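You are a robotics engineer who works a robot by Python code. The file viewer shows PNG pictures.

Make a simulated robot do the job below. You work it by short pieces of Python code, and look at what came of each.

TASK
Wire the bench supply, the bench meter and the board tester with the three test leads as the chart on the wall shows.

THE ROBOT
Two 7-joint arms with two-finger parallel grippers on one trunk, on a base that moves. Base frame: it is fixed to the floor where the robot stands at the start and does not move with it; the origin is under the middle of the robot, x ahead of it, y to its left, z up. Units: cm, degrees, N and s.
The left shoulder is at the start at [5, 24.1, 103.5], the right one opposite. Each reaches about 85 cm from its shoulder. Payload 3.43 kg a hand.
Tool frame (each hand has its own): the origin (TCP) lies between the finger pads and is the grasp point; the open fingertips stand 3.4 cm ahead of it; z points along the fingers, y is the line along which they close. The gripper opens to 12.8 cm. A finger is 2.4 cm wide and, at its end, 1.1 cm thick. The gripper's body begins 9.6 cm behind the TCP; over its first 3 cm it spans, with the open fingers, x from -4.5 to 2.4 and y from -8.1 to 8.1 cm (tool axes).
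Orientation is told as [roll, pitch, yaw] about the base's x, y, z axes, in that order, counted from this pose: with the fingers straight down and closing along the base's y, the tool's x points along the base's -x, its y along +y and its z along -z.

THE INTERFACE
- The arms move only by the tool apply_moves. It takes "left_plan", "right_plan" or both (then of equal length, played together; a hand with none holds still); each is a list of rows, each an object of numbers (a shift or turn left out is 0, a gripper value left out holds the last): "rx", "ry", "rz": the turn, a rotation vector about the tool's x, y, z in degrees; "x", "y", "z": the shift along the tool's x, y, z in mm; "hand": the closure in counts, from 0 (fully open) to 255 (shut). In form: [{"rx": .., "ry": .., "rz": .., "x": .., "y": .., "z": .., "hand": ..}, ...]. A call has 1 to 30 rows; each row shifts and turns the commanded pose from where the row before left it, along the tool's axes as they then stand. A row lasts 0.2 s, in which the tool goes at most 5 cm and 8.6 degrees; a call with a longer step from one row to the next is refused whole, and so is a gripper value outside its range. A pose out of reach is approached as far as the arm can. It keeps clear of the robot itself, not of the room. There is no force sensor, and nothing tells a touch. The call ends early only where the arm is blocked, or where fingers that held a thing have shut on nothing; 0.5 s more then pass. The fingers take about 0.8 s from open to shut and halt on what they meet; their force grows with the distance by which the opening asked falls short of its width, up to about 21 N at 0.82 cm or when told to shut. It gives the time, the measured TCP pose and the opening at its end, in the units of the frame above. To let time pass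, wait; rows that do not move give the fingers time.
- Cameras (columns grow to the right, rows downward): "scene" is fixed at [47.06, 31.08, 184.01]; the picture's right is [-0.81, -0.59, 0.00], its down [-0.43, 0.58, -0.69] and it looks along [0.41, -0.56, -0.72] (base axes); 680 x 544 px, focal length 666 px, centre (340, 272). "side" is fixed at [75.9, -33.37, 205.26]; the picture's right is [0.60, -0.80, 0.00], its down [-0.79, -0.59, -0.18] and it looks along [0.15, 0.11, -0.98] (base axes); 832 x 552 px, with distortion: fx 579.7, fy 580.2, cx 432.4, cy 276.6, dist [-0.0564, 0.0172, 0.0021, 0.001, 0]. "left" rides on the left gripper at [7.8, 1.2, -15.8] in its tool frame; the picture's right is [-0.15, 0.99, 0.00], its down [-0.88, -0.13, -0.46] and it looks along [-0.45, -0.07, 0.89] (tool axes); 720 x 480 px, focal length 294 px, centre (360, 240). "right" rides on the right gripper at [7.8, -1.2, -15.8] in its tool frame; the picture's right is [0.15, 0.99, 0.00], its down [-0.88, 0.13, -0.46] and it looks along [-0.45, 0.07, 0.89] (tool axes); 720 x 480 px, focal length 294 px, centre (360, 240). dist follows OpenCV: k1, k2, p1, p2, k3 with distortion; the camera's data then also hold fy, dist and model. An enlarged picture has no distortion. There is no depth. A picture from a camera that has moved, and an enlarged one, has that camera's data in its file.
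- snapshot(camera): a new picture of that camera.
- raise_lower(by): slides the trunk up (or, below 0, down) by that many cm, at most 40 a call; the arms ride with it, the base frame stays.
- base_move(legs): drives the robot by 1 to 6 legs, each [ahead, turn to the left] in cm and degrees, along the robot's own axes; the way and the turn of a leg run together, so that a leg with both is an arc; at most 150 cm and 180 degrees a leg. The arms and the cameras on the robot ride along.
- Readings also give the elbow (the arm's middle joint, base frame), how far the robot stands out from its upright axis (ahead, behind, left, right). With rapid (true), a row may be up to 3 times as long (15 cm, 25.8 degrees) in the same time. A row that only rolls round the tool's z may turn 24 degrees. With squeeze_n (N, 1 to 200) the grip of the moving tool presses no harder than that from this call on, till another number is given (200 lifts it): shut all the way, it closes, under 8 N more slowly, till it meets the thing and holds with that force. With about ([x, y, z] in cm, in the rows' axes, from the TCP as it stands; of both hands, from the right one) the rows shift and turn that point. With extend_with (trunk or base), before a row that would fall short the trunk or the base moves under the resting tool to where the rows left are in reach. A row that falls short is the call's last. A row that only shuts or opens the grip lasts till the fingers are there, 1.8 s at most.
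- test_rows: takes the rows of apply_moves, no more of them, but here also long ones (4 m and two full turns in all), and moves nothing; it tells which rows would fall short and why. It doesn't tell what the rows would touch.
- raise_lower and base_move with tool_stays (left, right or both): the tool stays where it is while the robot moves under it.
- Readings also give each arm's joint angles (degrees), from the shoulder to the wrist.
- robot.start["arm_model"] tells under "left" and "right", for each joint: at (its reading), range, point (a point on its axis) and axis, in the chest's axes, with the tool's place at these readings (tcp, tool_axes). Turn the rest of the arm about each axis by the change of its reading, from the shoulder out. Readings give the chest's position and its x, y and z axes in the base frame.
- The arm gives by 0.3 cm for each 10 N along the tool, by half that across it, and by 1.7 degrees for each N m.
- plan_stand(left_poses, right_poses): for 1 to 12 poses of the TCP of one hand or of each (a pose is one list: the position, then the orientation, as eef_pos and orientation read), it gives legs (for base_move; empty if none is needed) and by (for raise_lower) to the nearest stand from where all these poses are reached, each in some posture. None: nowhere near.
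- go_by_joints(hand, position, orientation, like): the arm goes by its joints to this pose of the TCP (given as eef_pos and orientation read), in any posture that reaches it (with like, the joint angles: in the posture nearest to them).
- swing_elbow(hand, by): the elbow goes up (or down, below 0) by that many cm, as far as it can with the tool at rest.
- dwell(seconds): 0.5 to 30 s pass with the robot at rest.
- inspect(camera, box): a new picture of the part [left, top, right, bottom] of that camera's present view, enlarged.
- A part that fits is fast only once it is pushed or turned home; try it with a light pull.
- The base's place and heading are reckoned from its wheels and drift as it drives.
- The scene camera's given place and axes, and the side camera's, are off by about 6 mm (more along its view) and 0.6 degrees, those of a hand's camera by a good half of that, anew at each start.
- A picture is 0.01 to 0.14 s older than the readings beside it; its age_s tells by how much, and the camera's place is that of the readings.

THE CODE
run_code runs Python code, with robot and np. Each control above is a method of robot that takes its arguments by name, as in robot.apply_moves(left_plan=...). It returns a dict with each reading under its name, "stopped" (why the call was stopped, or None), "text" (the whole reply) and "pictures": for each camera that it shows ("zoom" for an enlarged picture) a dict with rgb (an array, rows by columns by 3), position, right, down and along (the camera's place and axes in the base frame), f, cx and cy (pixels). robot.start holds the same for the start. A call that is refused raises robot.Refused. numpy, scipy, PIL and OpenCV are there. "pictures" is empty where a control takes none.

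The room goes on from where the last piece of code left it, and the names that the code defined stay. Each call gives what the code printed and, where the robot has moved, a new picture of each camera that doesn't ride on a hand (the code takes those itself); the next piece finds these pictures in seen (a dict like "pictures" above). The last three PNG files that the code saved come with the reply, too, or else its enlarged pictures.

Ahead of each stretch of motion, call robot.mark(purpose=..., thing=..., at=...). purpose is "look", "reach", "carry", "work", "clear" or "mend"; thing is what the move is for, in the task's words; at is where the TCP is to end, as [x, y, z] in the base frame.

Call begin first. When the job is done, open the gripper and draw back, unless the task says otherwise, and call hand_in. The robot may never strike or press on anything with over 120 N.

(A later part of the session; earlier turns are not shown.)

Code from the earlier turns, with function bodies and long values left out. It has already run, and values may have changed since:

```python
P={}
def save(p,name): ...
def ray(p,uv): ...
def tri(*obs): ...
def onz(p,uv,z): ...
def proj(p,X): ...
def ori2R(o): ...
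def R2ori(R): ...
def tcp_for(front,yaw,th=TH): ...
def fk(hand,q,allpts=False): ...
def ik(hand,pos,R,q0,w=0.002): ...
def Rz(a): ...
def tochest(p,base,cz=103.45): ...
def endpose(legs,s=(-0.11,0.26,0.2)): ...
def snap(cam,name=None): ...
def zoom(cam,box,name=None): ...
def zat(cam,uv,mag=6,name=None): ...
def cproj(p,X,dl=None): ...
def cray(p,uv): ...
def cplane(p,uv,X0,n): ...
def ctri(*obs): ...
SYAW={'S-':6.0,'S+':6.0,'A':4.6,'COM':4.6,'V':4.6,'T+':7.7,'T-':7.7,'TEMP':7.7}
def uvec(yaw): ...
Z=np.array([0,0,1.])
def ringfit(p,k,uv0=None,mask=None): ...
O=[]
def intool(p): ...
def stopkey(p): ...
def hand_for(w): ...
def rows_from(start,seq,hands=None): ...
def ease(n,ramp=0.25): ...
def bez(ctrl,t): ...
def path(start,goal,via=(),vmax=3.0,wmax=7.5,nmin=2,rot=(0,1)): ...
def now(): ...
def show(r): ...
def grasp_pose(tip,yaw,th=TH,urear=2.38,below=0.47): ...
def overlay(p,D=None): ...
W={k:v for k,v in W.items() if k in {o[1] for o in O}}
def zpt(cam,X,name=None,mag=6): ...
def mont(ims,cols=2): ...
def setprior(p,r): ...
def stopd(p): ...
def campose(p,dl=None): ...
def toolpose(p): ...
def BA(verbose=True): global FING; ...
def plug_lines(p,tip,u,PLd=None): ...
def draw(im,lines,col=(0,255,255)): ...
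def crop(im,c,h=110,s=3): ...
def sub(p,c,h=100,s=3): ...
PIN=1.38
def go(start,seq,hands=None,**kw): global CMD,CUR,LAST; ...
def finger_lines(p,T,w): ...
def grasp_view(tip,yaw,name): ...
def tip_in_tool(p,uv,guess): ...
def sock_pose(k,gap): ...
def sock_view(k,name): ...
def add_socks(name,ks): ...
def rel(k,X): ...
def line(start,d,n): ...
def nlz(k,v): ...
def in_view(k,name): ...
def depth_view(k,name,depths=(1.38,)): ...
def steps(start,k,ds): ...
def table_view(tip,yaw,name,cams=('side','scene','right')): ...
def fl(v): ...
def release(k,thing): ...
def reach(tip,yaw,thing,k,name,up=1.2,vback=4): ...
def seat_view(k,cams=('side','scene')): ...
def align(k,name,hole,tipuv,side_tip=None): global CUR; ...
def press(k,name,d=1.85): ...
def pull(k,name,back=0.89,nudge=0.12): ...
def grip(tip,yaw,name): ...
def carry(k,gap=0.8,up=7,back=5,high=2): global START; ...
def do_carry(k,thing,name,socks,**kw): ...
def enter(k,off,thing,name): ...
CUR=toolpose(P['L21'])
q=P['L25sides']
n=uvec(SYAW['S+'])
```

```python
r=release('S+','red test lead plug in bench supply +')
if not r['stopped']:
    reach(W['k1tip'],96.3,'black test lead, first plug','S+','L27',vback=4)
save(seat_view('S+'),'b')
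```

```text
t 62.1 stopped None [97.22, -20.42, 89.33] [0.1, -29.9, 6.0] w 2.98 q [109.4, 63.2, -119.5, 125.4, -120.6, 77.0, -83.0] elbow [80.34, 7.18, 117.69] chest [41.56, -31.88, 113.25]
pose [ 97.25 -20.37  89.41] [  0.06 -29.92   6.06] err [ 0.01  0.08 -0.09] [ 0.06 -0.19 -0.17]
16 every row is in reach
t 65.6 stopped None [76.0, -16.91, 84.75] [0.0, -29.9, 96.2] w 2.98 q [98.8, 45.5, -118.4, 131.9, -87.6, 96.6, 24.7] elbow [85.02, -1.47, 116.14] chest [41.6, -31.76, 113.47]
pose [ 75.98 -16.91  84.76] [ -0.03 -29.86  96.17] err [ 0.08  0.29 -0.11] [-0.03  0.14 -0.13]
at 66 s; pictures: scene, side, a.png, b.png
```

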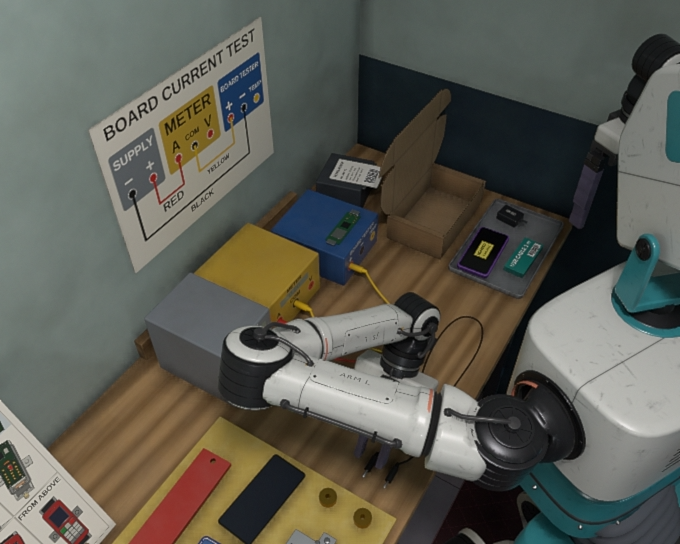

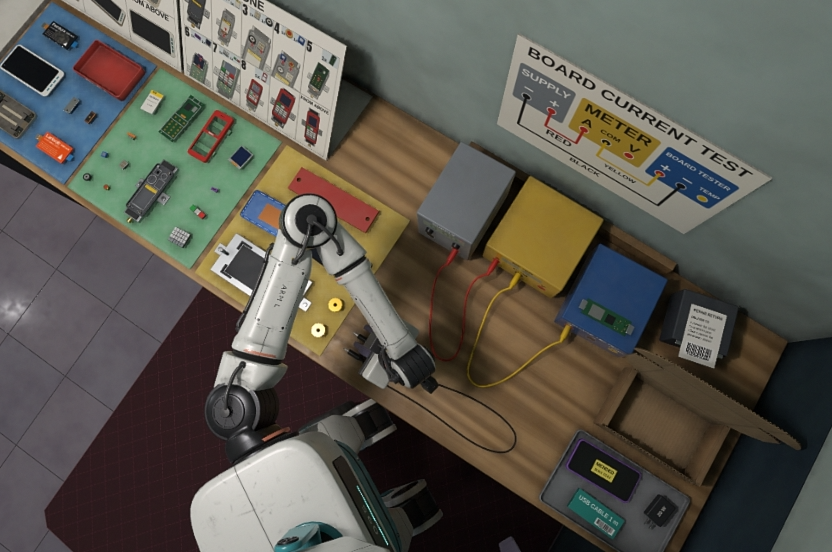

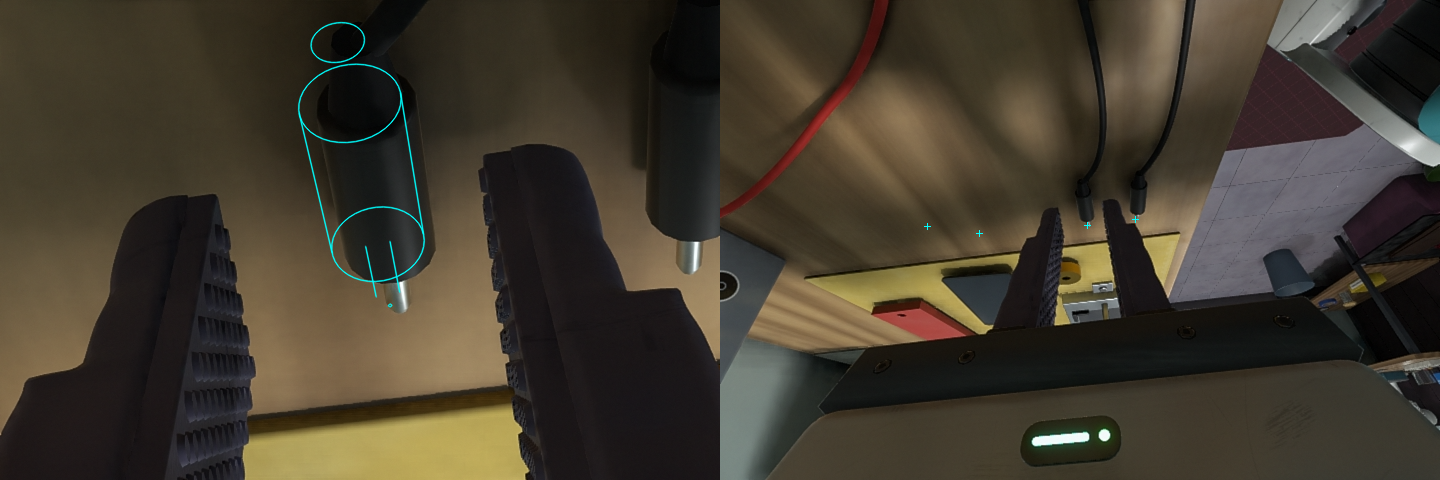

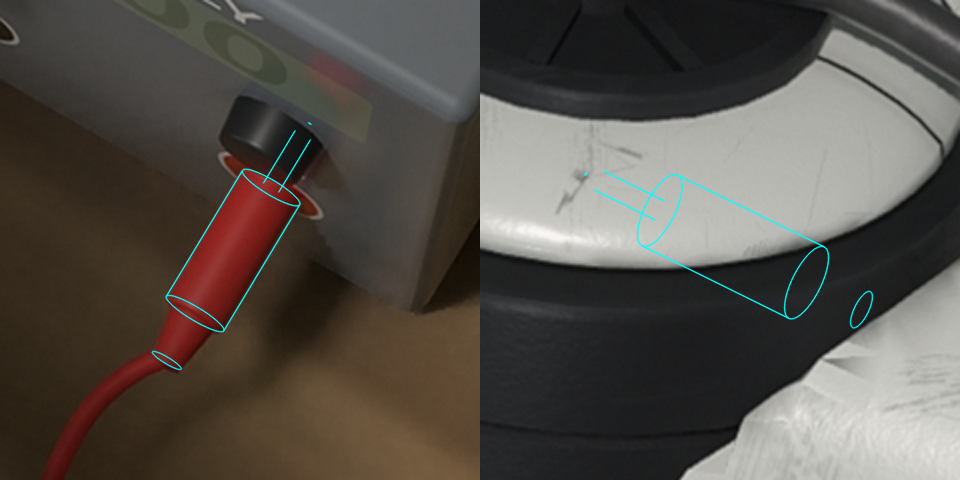

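```python
O.append(('L27z','k1tip',np.array([402,311]),2.0));O.append(('L27z','k2tip',np.array([689.5,272]),2.0))
BA(False)
def grip(tip,yaw,name):
    g=grasp_pose(tip,yaw,urear=2.52,below=0.5)
    s=(0.85*CUR[0]+0.15*CMD[0],CMD[1])
    print('from',s[0],'to',g[0])
    seq=path(s,g,vmax=1.0)
    go(s,seq+[seq[-1]],[None]*len(seq)+[255])
    grasp_view(tip,yaw,name)
CUR=toolpose(P['L27'])
grip(W['k1tip'],95.5,'L28')
```

```text
rms 0.3345091712888301 []
from [ 76.06 -16.99  84.72] to [ 75.81 -17.25  83.65]
t 67.1 stopped None [75.8, -17.28, 83.61] [0.0, -29.9, 95.3] w 1.08 q [98.2, 43.6, -119.8, 131.3, -88.6, 95.1, 25.2] elbow [85.06, -2.57, 115.71] chest [41.53, -31.84, 113.26]
pose [ 75.83 -17.37  83.56] [ -0.03 -29.89  95.29] err [ 0.02 -0.13 -0.09] [-0.03  0.11 -0.21]
tip in tool [-2.59  0.03  4.9 ]
at 67 s; pictures: scene, side, a.png
```

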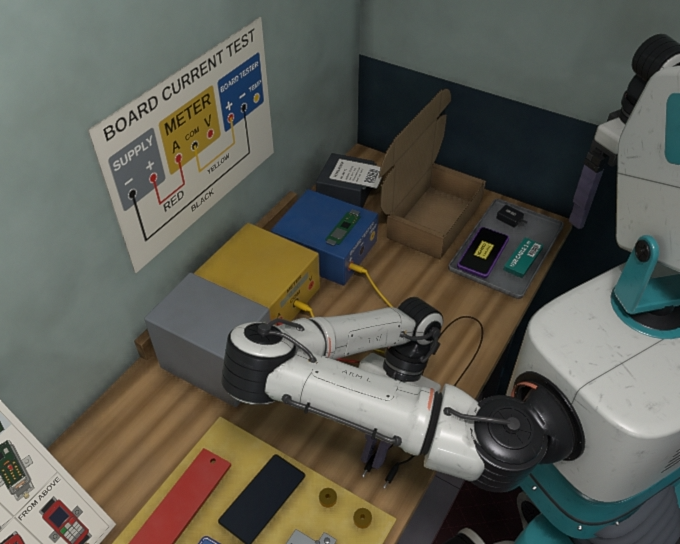

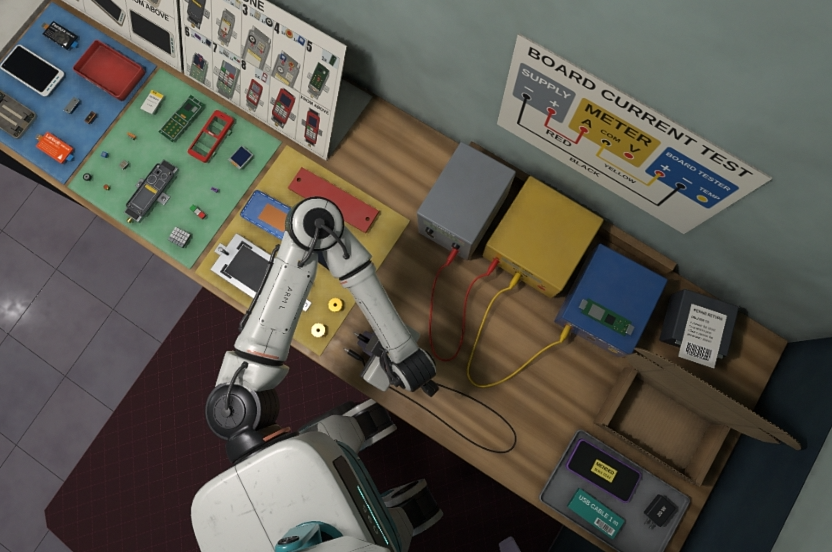

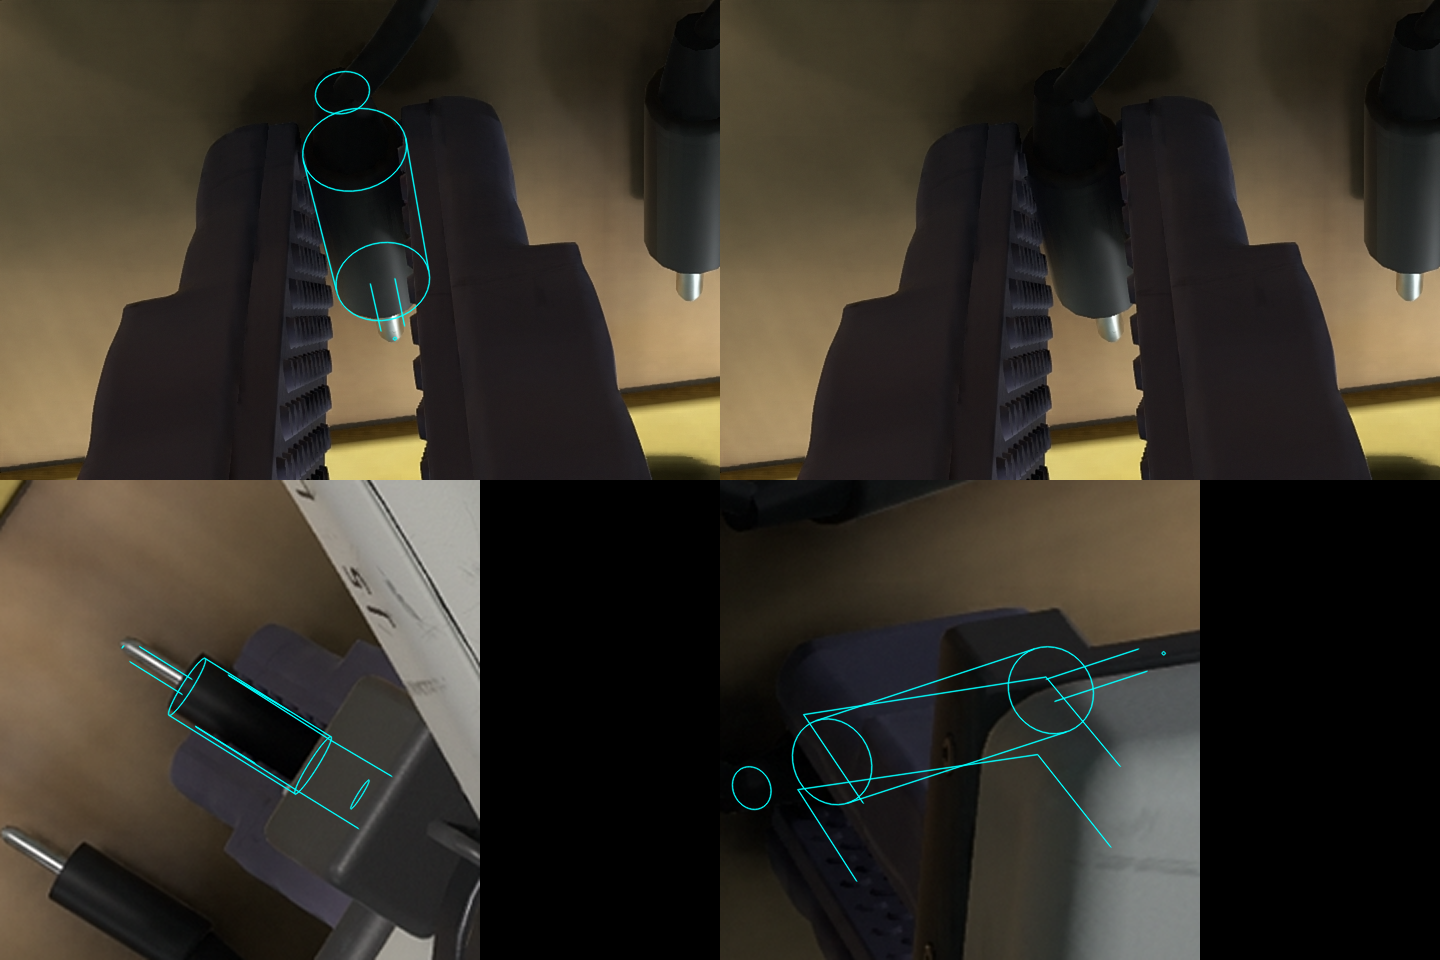

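```python
TIP=tip_in_tool(P['L28'],(394,338.5),CUR[1].T@(W['k1tip']-CUR[0]));PITCH=R2ori(CUR[1])[1];print(TIP,PITCH)
pre=sock_pose('T-',0.8);START=(0.5*(CUR[0]+CMD[0]),CMD[1])
seq=path(START,pre,via=[np.array([77,-17.3,96]),np.array([98,-24,101]),np.array([95,-55.5,98]),pre[0]-4*uvec(SYAW['T-'])+2*Z],vmax=3.0,rot=(0.05,0.95))
r=robot.test_rows(left_plan=rows_from(START,seq+[sock_pose('T-',-2.4)]));print(len(seq),r['text'])
print(np.array([s[0] for s in seq[::2]]))
T=sock_pose('T-',-PIN)
box=np.array([[x,y,z] for z in(-9.6,-16) for x,y in[(-4.5,-8.1),(-4.5,8.1),(2.4,8.1),(2.4,-8.1),(-4.5,-8.1)]])@T[1].T+T[0]
a=zoom('side',[540,270,830,480]);b=zoom('scene',[300,80,520,300])
save(mont([draw(q['rgb'],[cproj(q,box)]) for q in(a,b)]),'a')
```

```text
[-2.59  0.01  4.9 ] -29.887890561985603
23 every row is in reach
[[ 75.86 -17.31  84.  ]
 [ 76.71 -17.55  86.88]
 [ 79.53 -19.03  90.89]
 [ 83.34 -22.19  93.97]
 [ 86.88 -26.5   95.77]
 [ 89.82 -31.5   96.57]
 [ 92.12 -36.9   96.55]
 [ 93.84 -42.44  95.75]
 [ 95.1  -47.92  94.07]
 [ 96.15 -52.7   91.21]
 [ 97.73 -54.61  87.9 ]
 [ 98.92 -54.53  86.91]]
at 67 s; pictures: scene, side, a.png
```

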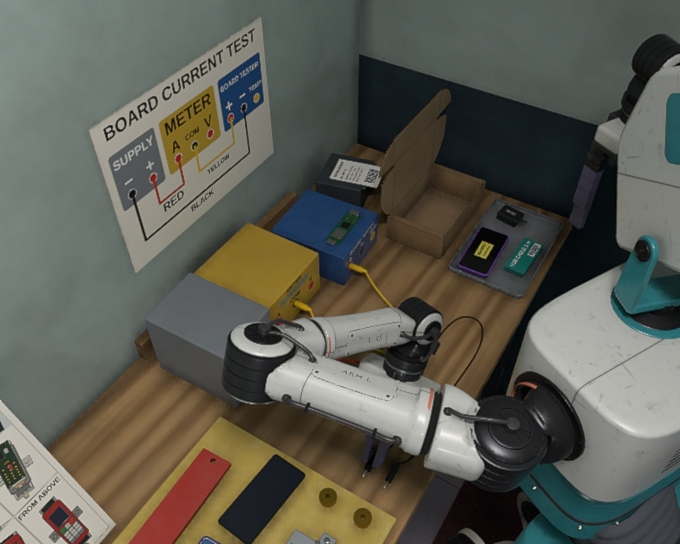

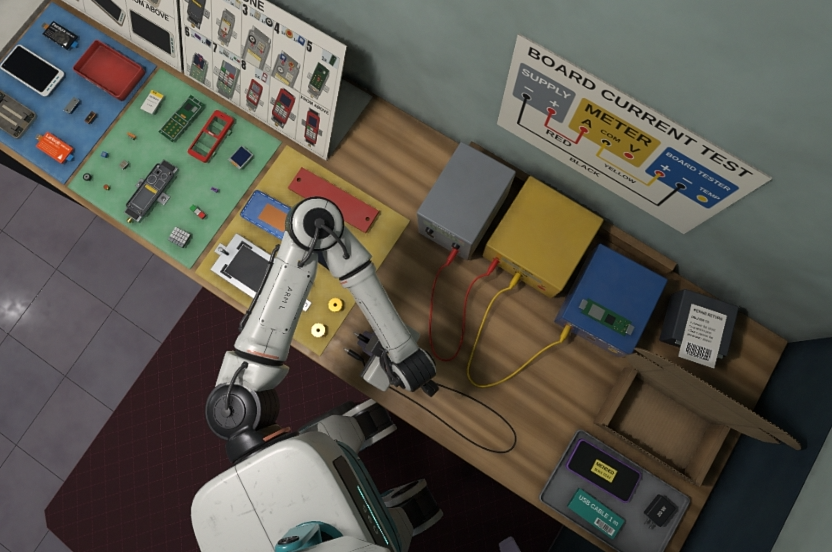

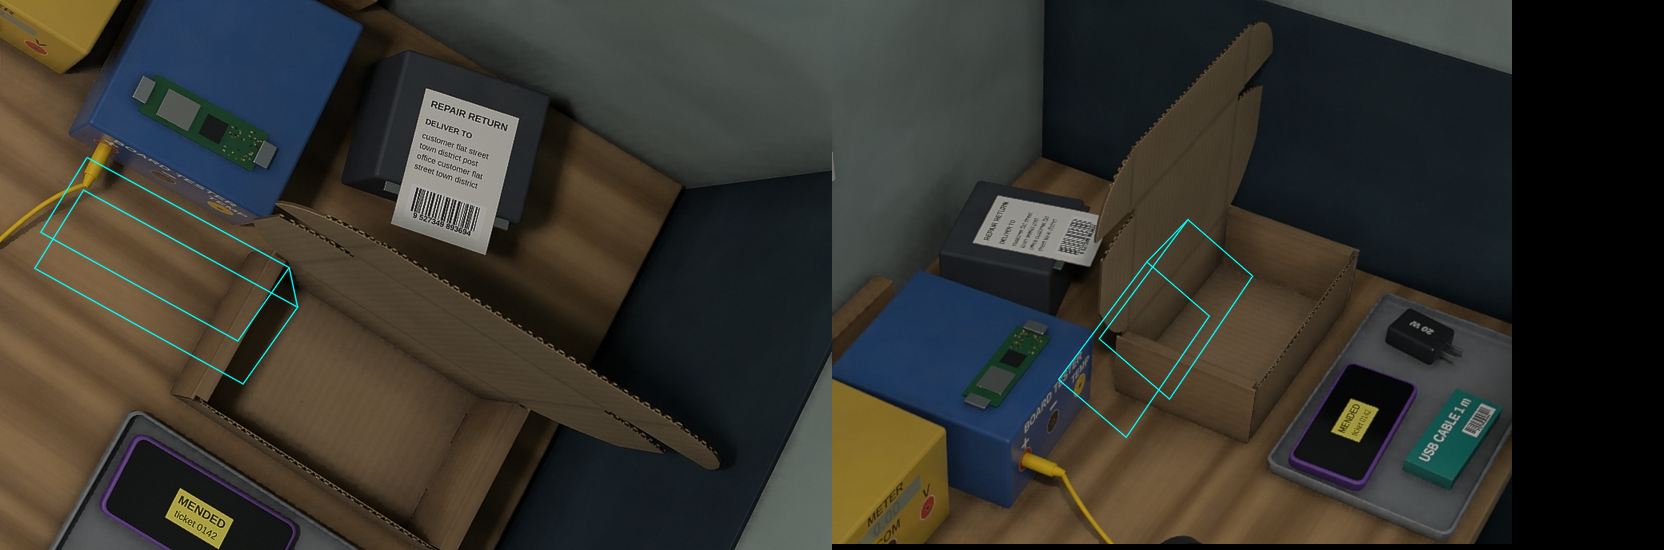

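```python
for ua,ub in [((278,205),(265,238)),((243,224),(270,316)),((272,214),(270,259)),((275,255),(290,334)),((352,255),(302,212)),((718,467),(440,45))]:
    X,e=ctri((a,ua),(b,ub));print(X,e,'in tool at home',T[1].T@(X-T[0]))
print(box[:4],box[5:9])
```

```text
[103.64 -58.3  101.44] [0.12 0.12] in tool at home [ -8.96  -4.39 -11.61]
[103.1  -58.98  92.98] [0.13 0.13] in tool at home [-4.2  -4.98 -4.59]
[103.46 -58.91  98.99] [0.08 0.08] in tool at home [-7.51 -4.96 -9.62]
[103.86 -63.64  87.26] [0.04 0.04] in tool at home [-1.45 -9.7   0.43]
[104.22 -64.77  99.8 ] [0.07 0.07] in tool at home [ -7.88 -10.87 -10.35]
[106.63 -91.61 101.4 ] [0. 0.] in tool at home [ -7.57 -37.79 -12.36]
[[101.31 -62.37  97.47]
 [ 99.1  -46.32  97.47]
 [ 93.18 -47.14  94.04]
 [ 95.38 -63.19  94.04]] [[ 98.15 -62.81 103.02]
 [ 95.95 -46.76 103.02]
 [ 90.02 -47.57  99.58]
 [ 92.22 -63.62  99.58]]
at 67 s; pictures: none, as the robot has not moved
```

```python
robot.mark(purpose='carry',thing='black test lead plug to board tester -',at=fl(sock_pose('T-',-PIN)[0]))
go(START,seq)
name='L29';sock_view('T-',name);add_socks(name,['TEMP','V'])
P[name+'zs']=sub(P[name+'z'],(370,262),80,3)
save(mont([P[name+'zs'],P[name+'sides'],P[name+'scenes']],3),'b')
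```

```text
t 72.1 stopped None [98.85, -54.71, 87.24] [0.1, -30.2, 7.7] w 1.08 q [96.4, -4.4, -114.0, 60.7, -102.9, 75.7, -79.1] elbow [82.15, -27.69, 116.19] chest [41.56, -31.8, 113.5]
pose [ 98.77 -54.71  87.2 ] [  0.05 -30.12   7.7 ] err [-0.15 -0.18  0.29] [ 0.05 -0.24 -0.13]
tip-socket (n,l,z) [-0.96 -0.17  0.31]
TEMP [350.18 250.65] [-0.14  0.11  1.07] True
V [350.13 248.21] [-0.21  0.12  1.07] True
at 72 s; pictures: scene, side, a.png, b.png
```

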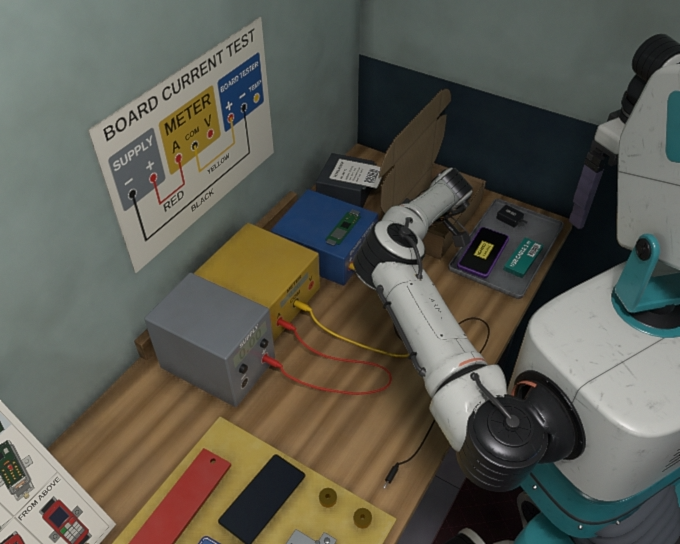

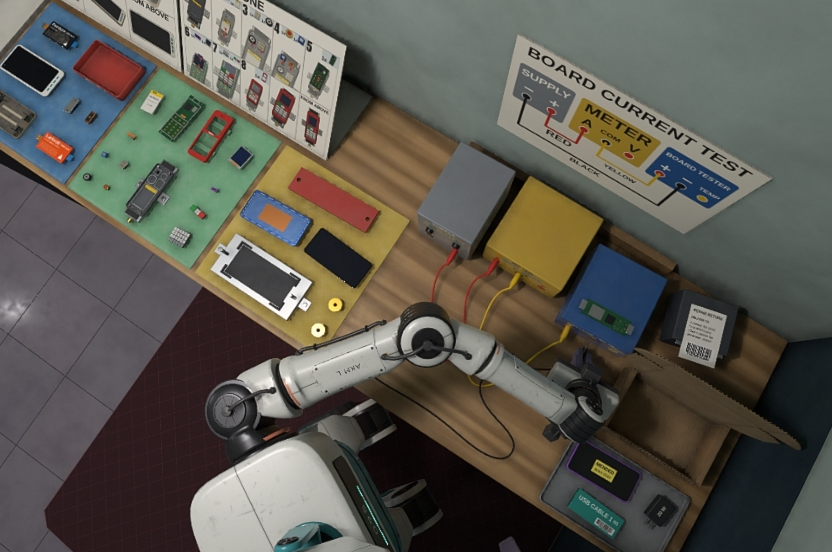

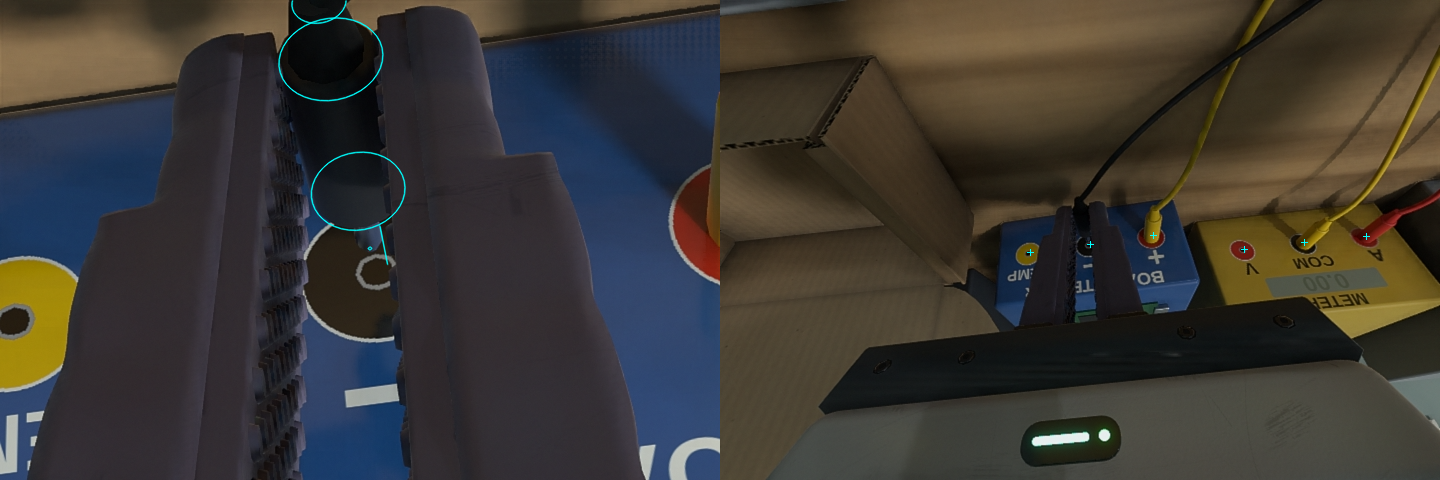

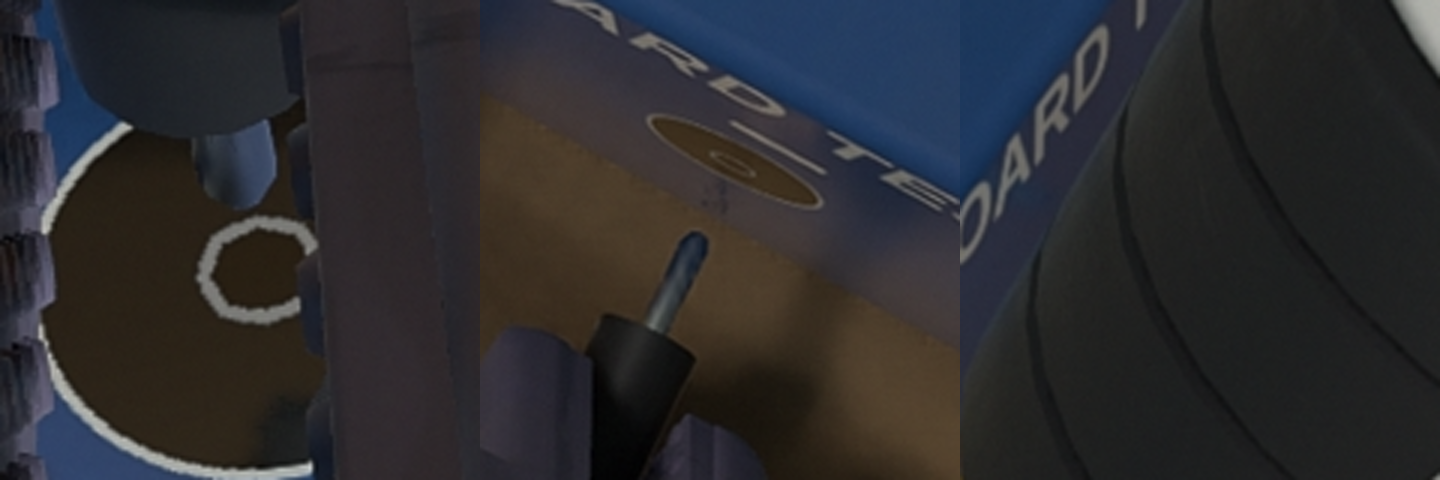

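```python
off=align('T-','L29',(260,269.5),(241,201),(221,231))
print(CUR[0],CMD[0])
```

```text
rms 0.336228012328442 []
model [-1.02 -0.    0.25] [-2.59  0.02  4.89]
tri [-0.97  0.02  0.21] [0.03 0.03]
[ 98.71 -54.59  87.14] [ 98.92 -54.53  86.91]
at 72 s; pictures: a.png
```

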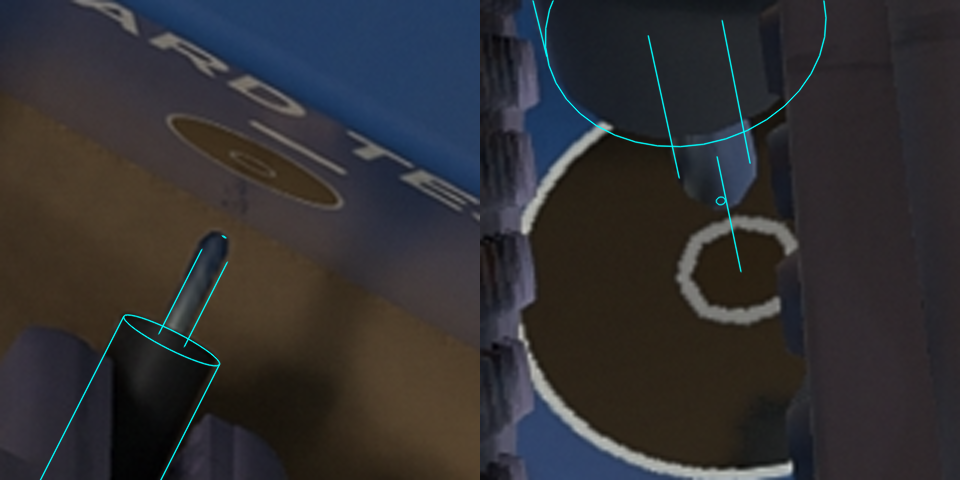

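```python
enter('T-',[-0.97,0.0,0.21],'black test lead plug into board tester -','L30')
```

```text
t 73.1 stopped None [99.72, -54.5, 86.97] [0.1, -30.1, 7.7] w 1.08 q [95.7, -4.5, -114.1, 58.3, -102.8, 75.0, -81.2] elbow [82.27, -27.94, 115.68] chest [41.57, -31.8, 113.5]
pose [ 99.71 -54.5   87.02] [  0.05 -30.1    7.74] err [-0.26 -0.07  0.09] [ 0.05 -0.21 -0.08]
at 73 s; pictures: scene, side, b.png
```

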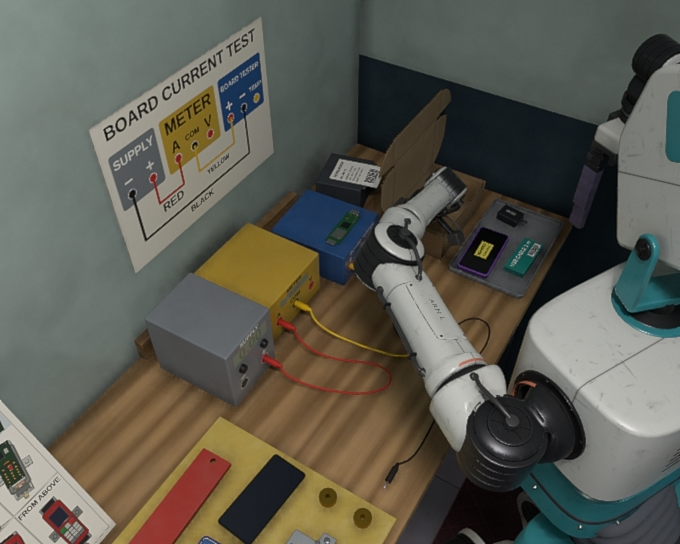

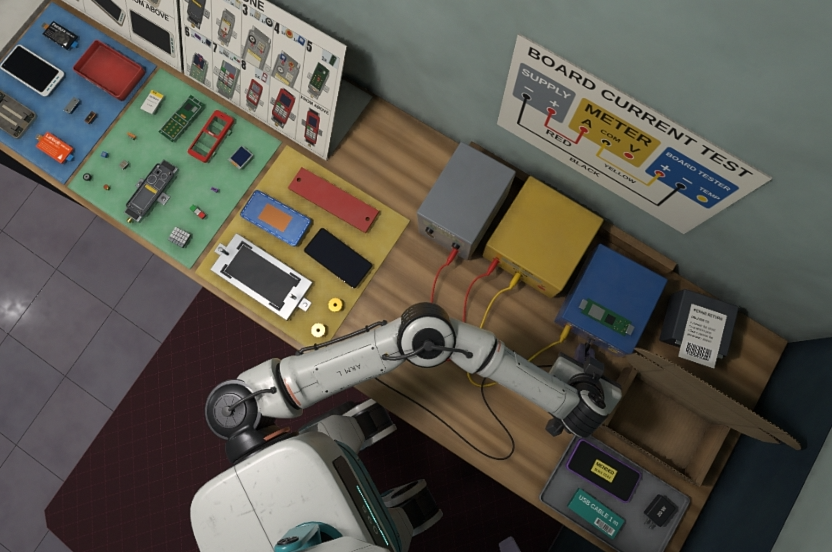

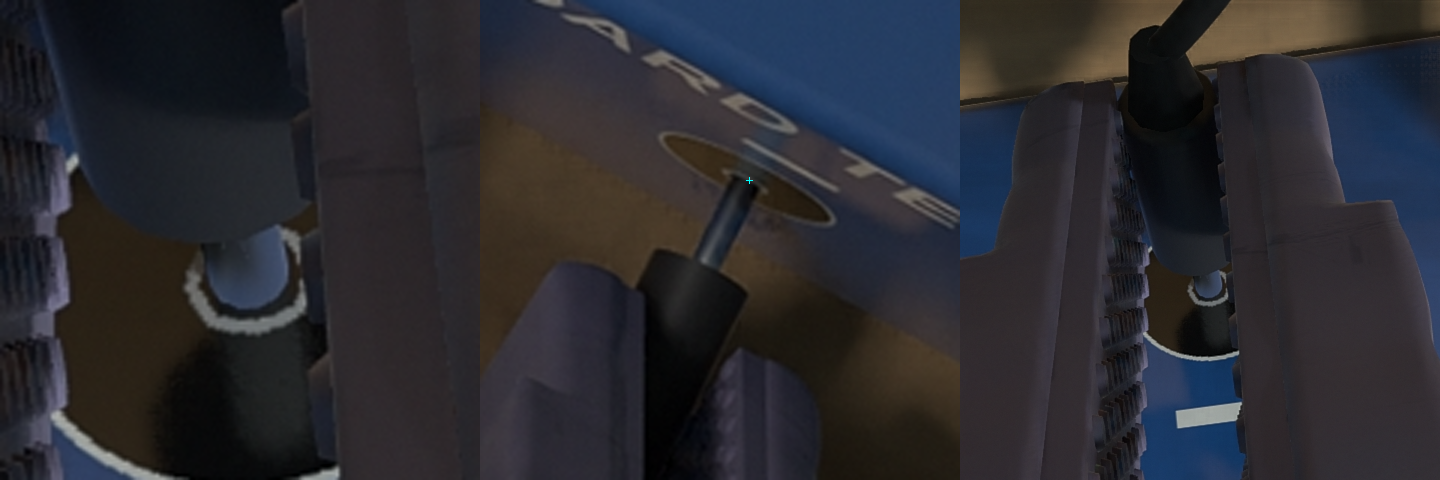

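```python
press('T-','L31',d=2.02)
q=P['L31sides'];n=uvec(SYAW['T-'])
save(draw(q['rgb'],plug_lines(q,W['T-']+PIN*n,n)[:1]),'a')
```

```text
t 74.5 stopped None [101.0, -54.23, 86.88] [0.2, -29.0, 7.6] w 1.07 q [94.8, -4.5, -113.6, 54.2, -101.7, 74.2, -85.3] elbow [82.14, -28.18, 115.66] chest [41.54, -31.94, 113.44]
pose [101.08 -54.25  86.88] [  0.21 -28.96   7.57] err [-0.89 -0.16 -0.05] [ 0.21  0.92 -0.26]
at 75 s; pictures: scene, side, b.png, a.png
```

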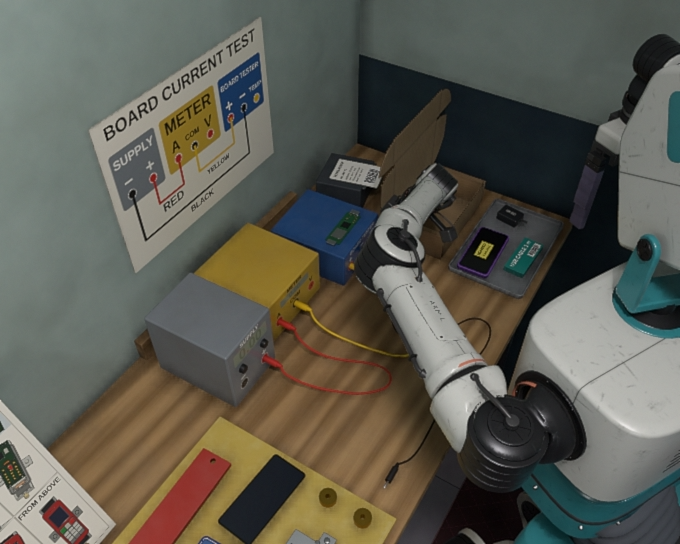

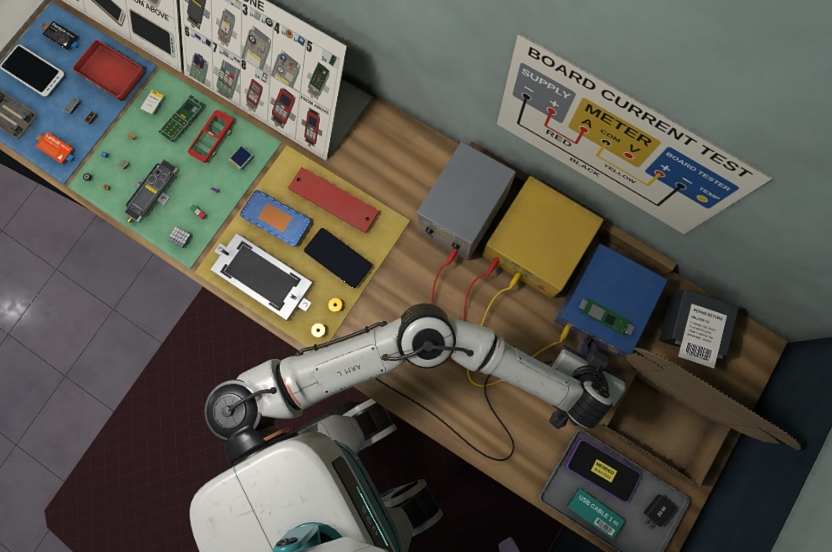

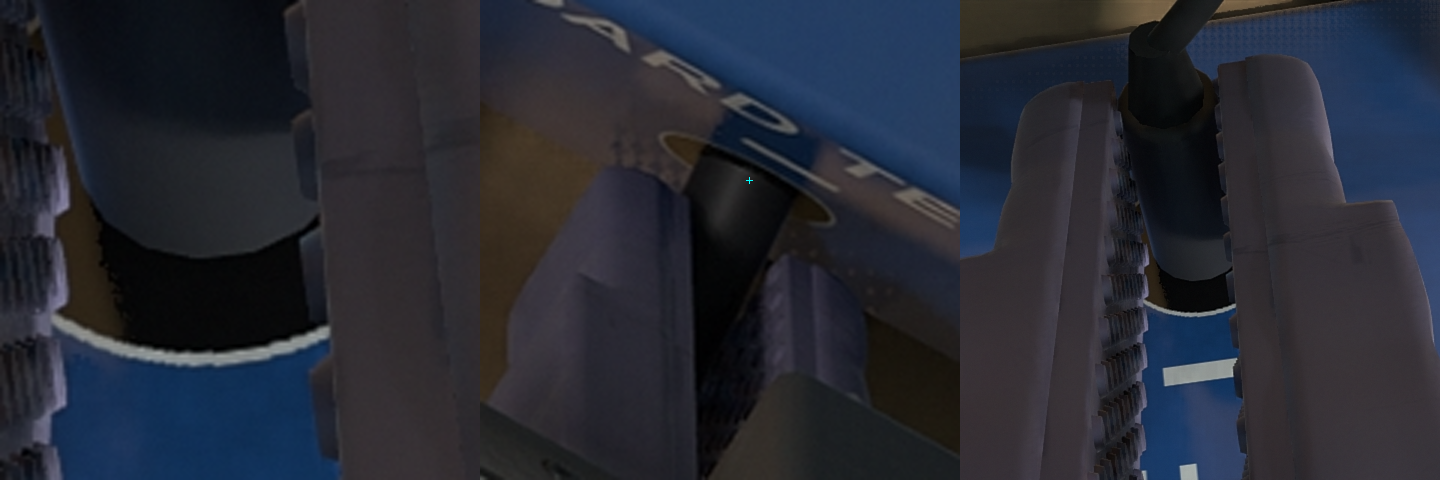

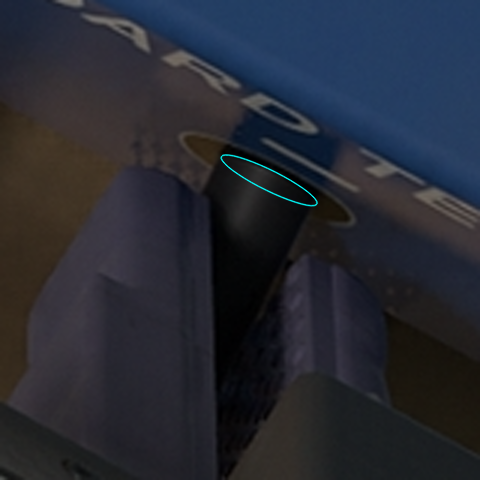

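```python
pull('T-','L32',back=0.98,nudge=0.08)
save(table_view(W['k2tip'],96.0,'k2b'),'a')
```

```text
t 75.8 stopped None [101.0, -54.23, 86.9] [-0.3, -30.1, 7.8] w 1.07 q [95.2, -4.1, -114.0, 56.3, -102.8, 74.0, -83.3] elbow [82.62, -27.55, 115.68] chest [41.64, -31.86, 113.49]
pose [101.04 -54.34  86.9 ] [ -0.28 -29.98   7.8 ] err [ 0.04 -0.06 -0.03] [-0.28 -0.09 -0.03]
at 76 s; pictures: scene, side, b.png, a.png
```

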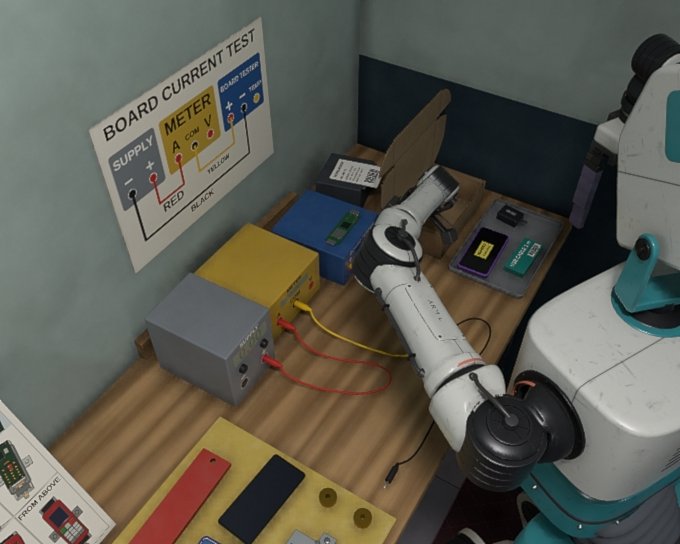

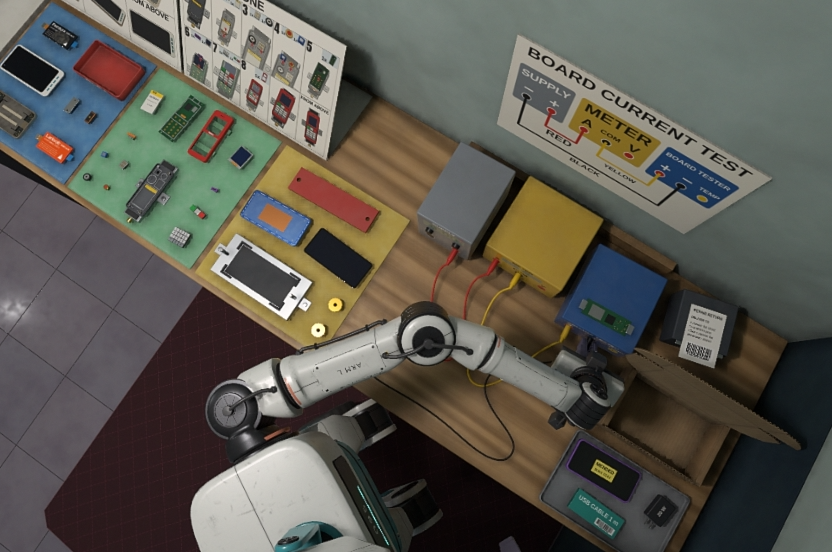

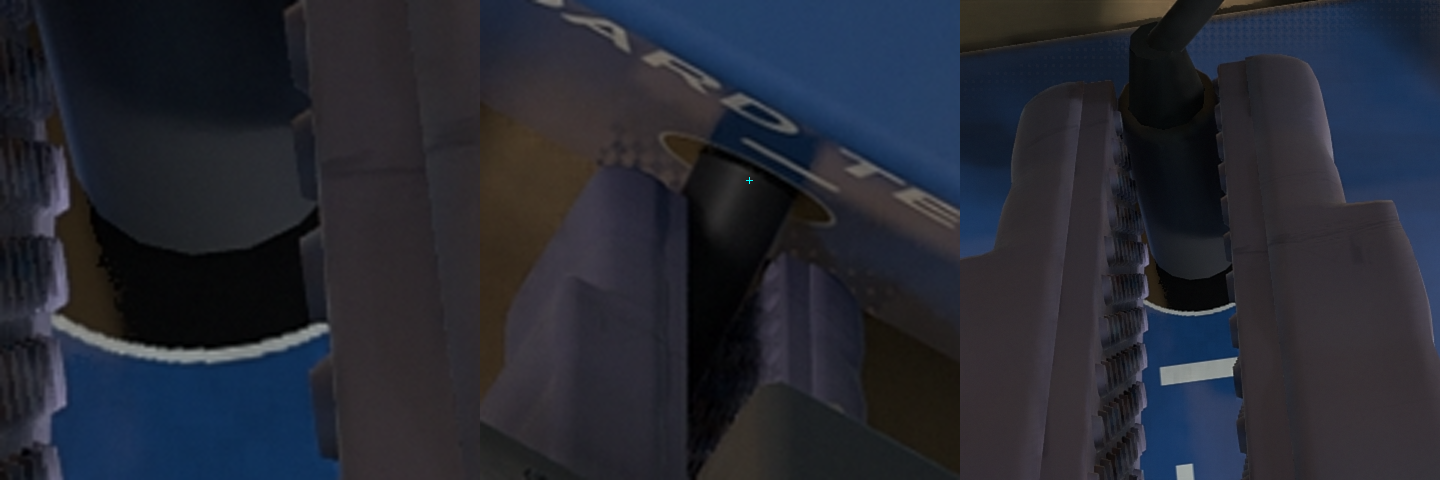

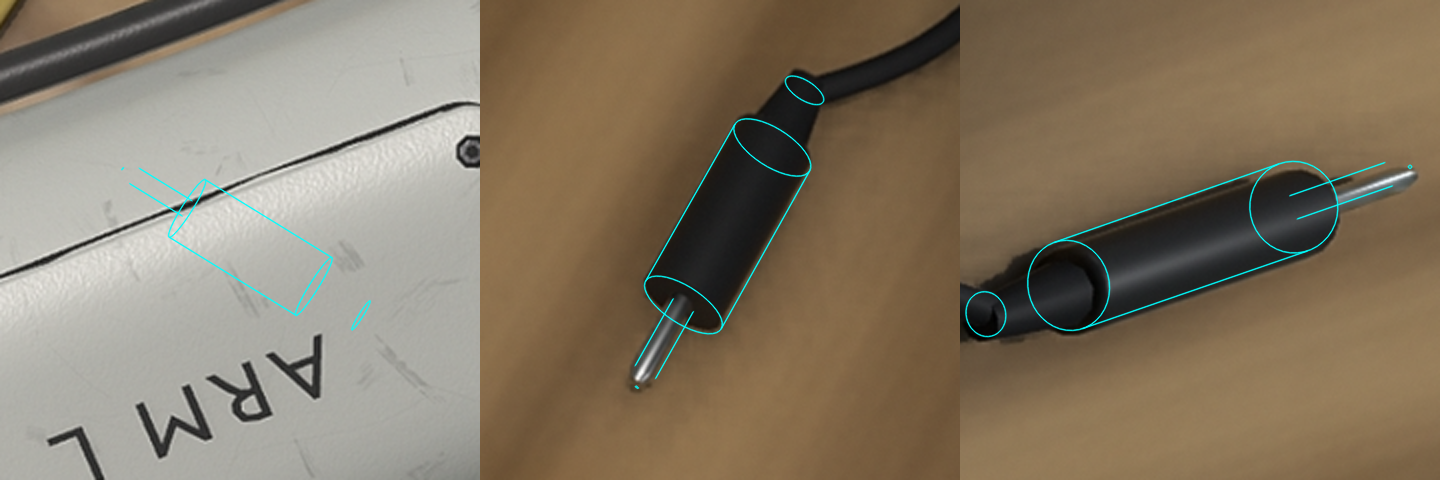

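```python
r=release('T-','black test lead plug in board tester -')
if not r['stopped']:
    reach(W['k2tip'],96.0,'black test lead, second plug','T-','L33',vback=6)
save(seat_view('T-'),'b')
```

```text
t 77.4 stopped None [98.78, -54.59, 89.33] [-0.4, -30.1, 7.7] w 2.98 q [98.6, -3.5, -112.7, 61.9, -101.7, 77.1, -80.0] elbow [82.58, -27.27, 117.19] chest [41.62, -31.74, 113.5]
pose [ 98.74 -54.6   89.31] [ -0.34 -30.02   7.73] err [-0.08 -0.02 -0.02] [-0.34 -0.13 -0.09]
20 every row is in reach
t 81.9 stopped None [72.07, -17.62, 84.73] [0.1, -29.9, 95.7] w 2.98 q [100.5, 39.4, -121.2, 136.9, -85.2, 92.1, 33.8] elbow [85.67, -4.7, 116.92] chest [41.63, -31.75, 113.54]
pose [ 72.09 -17.64  84.69] [  0.1 -29.9  95.7] err [ 0.13 -0.04 -0.19] [ 0.1  0.1 -0.3]
at 82 s; pictures: scene, side, a.png, b.png
```

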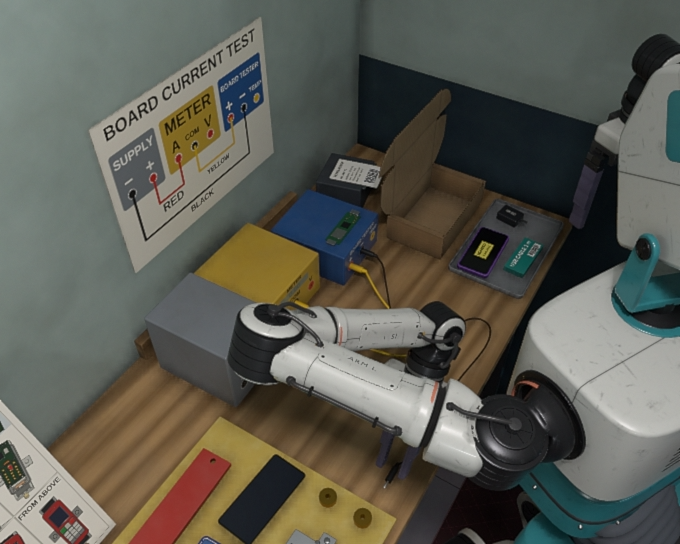

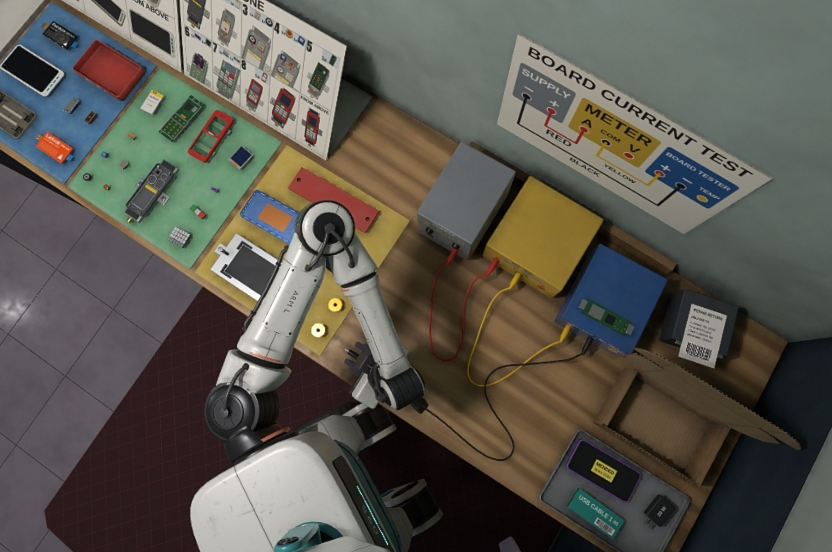

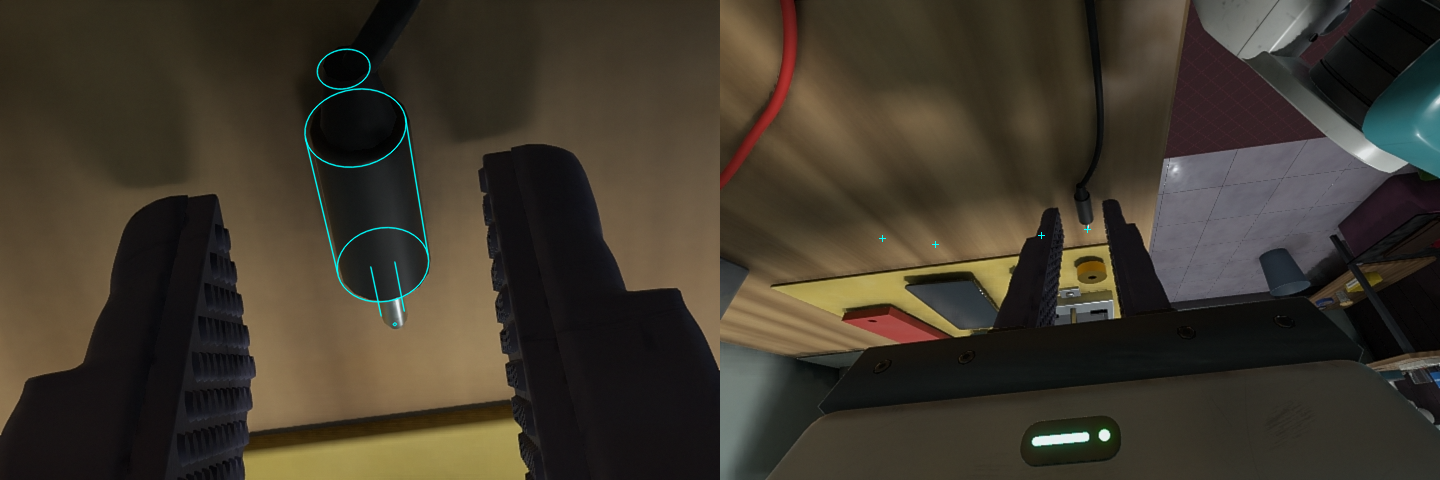

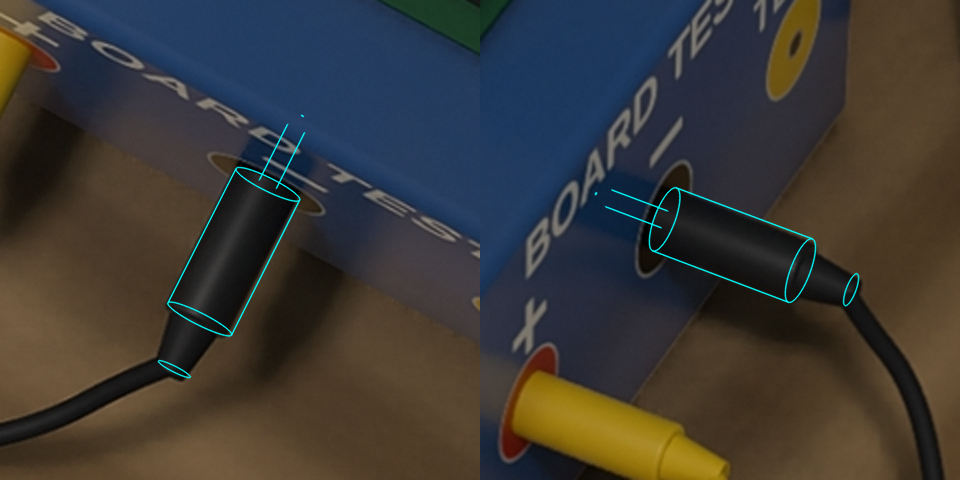

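```python
O.append(('L33z','k2tip',np.array([396.5,326]),2.0))
BA(False)
CUR=toolpose(P['L33'])
grip(W['k2tip'],96.0,'L34')
```

```text
rms 0.3349026140771539 []
from [ 72.08 -17.64  84.71] to [ 71.95 -17.64  83.66]
t 83.4 stopped None [71.9, -17.6, 83.74] [0.0, -29.9, 95.7] w 1.01 q [98.9, 38.9, -122.1, 136.4, -87.2, 91.3, 34.3] elbow [86.04, -4.91, 116.52] chest [41.62, -31.74, 113.54]
pose [ 71.93 -17.65  83.65] [  0.02 -29.88  95.65] err [-0.03 -0.02 -0.01] [ 0.02  0.12 -0.35]
tip in tool [-2.45 -0.    4.91]
at 83 s; pictures: scene, side, a.png
```

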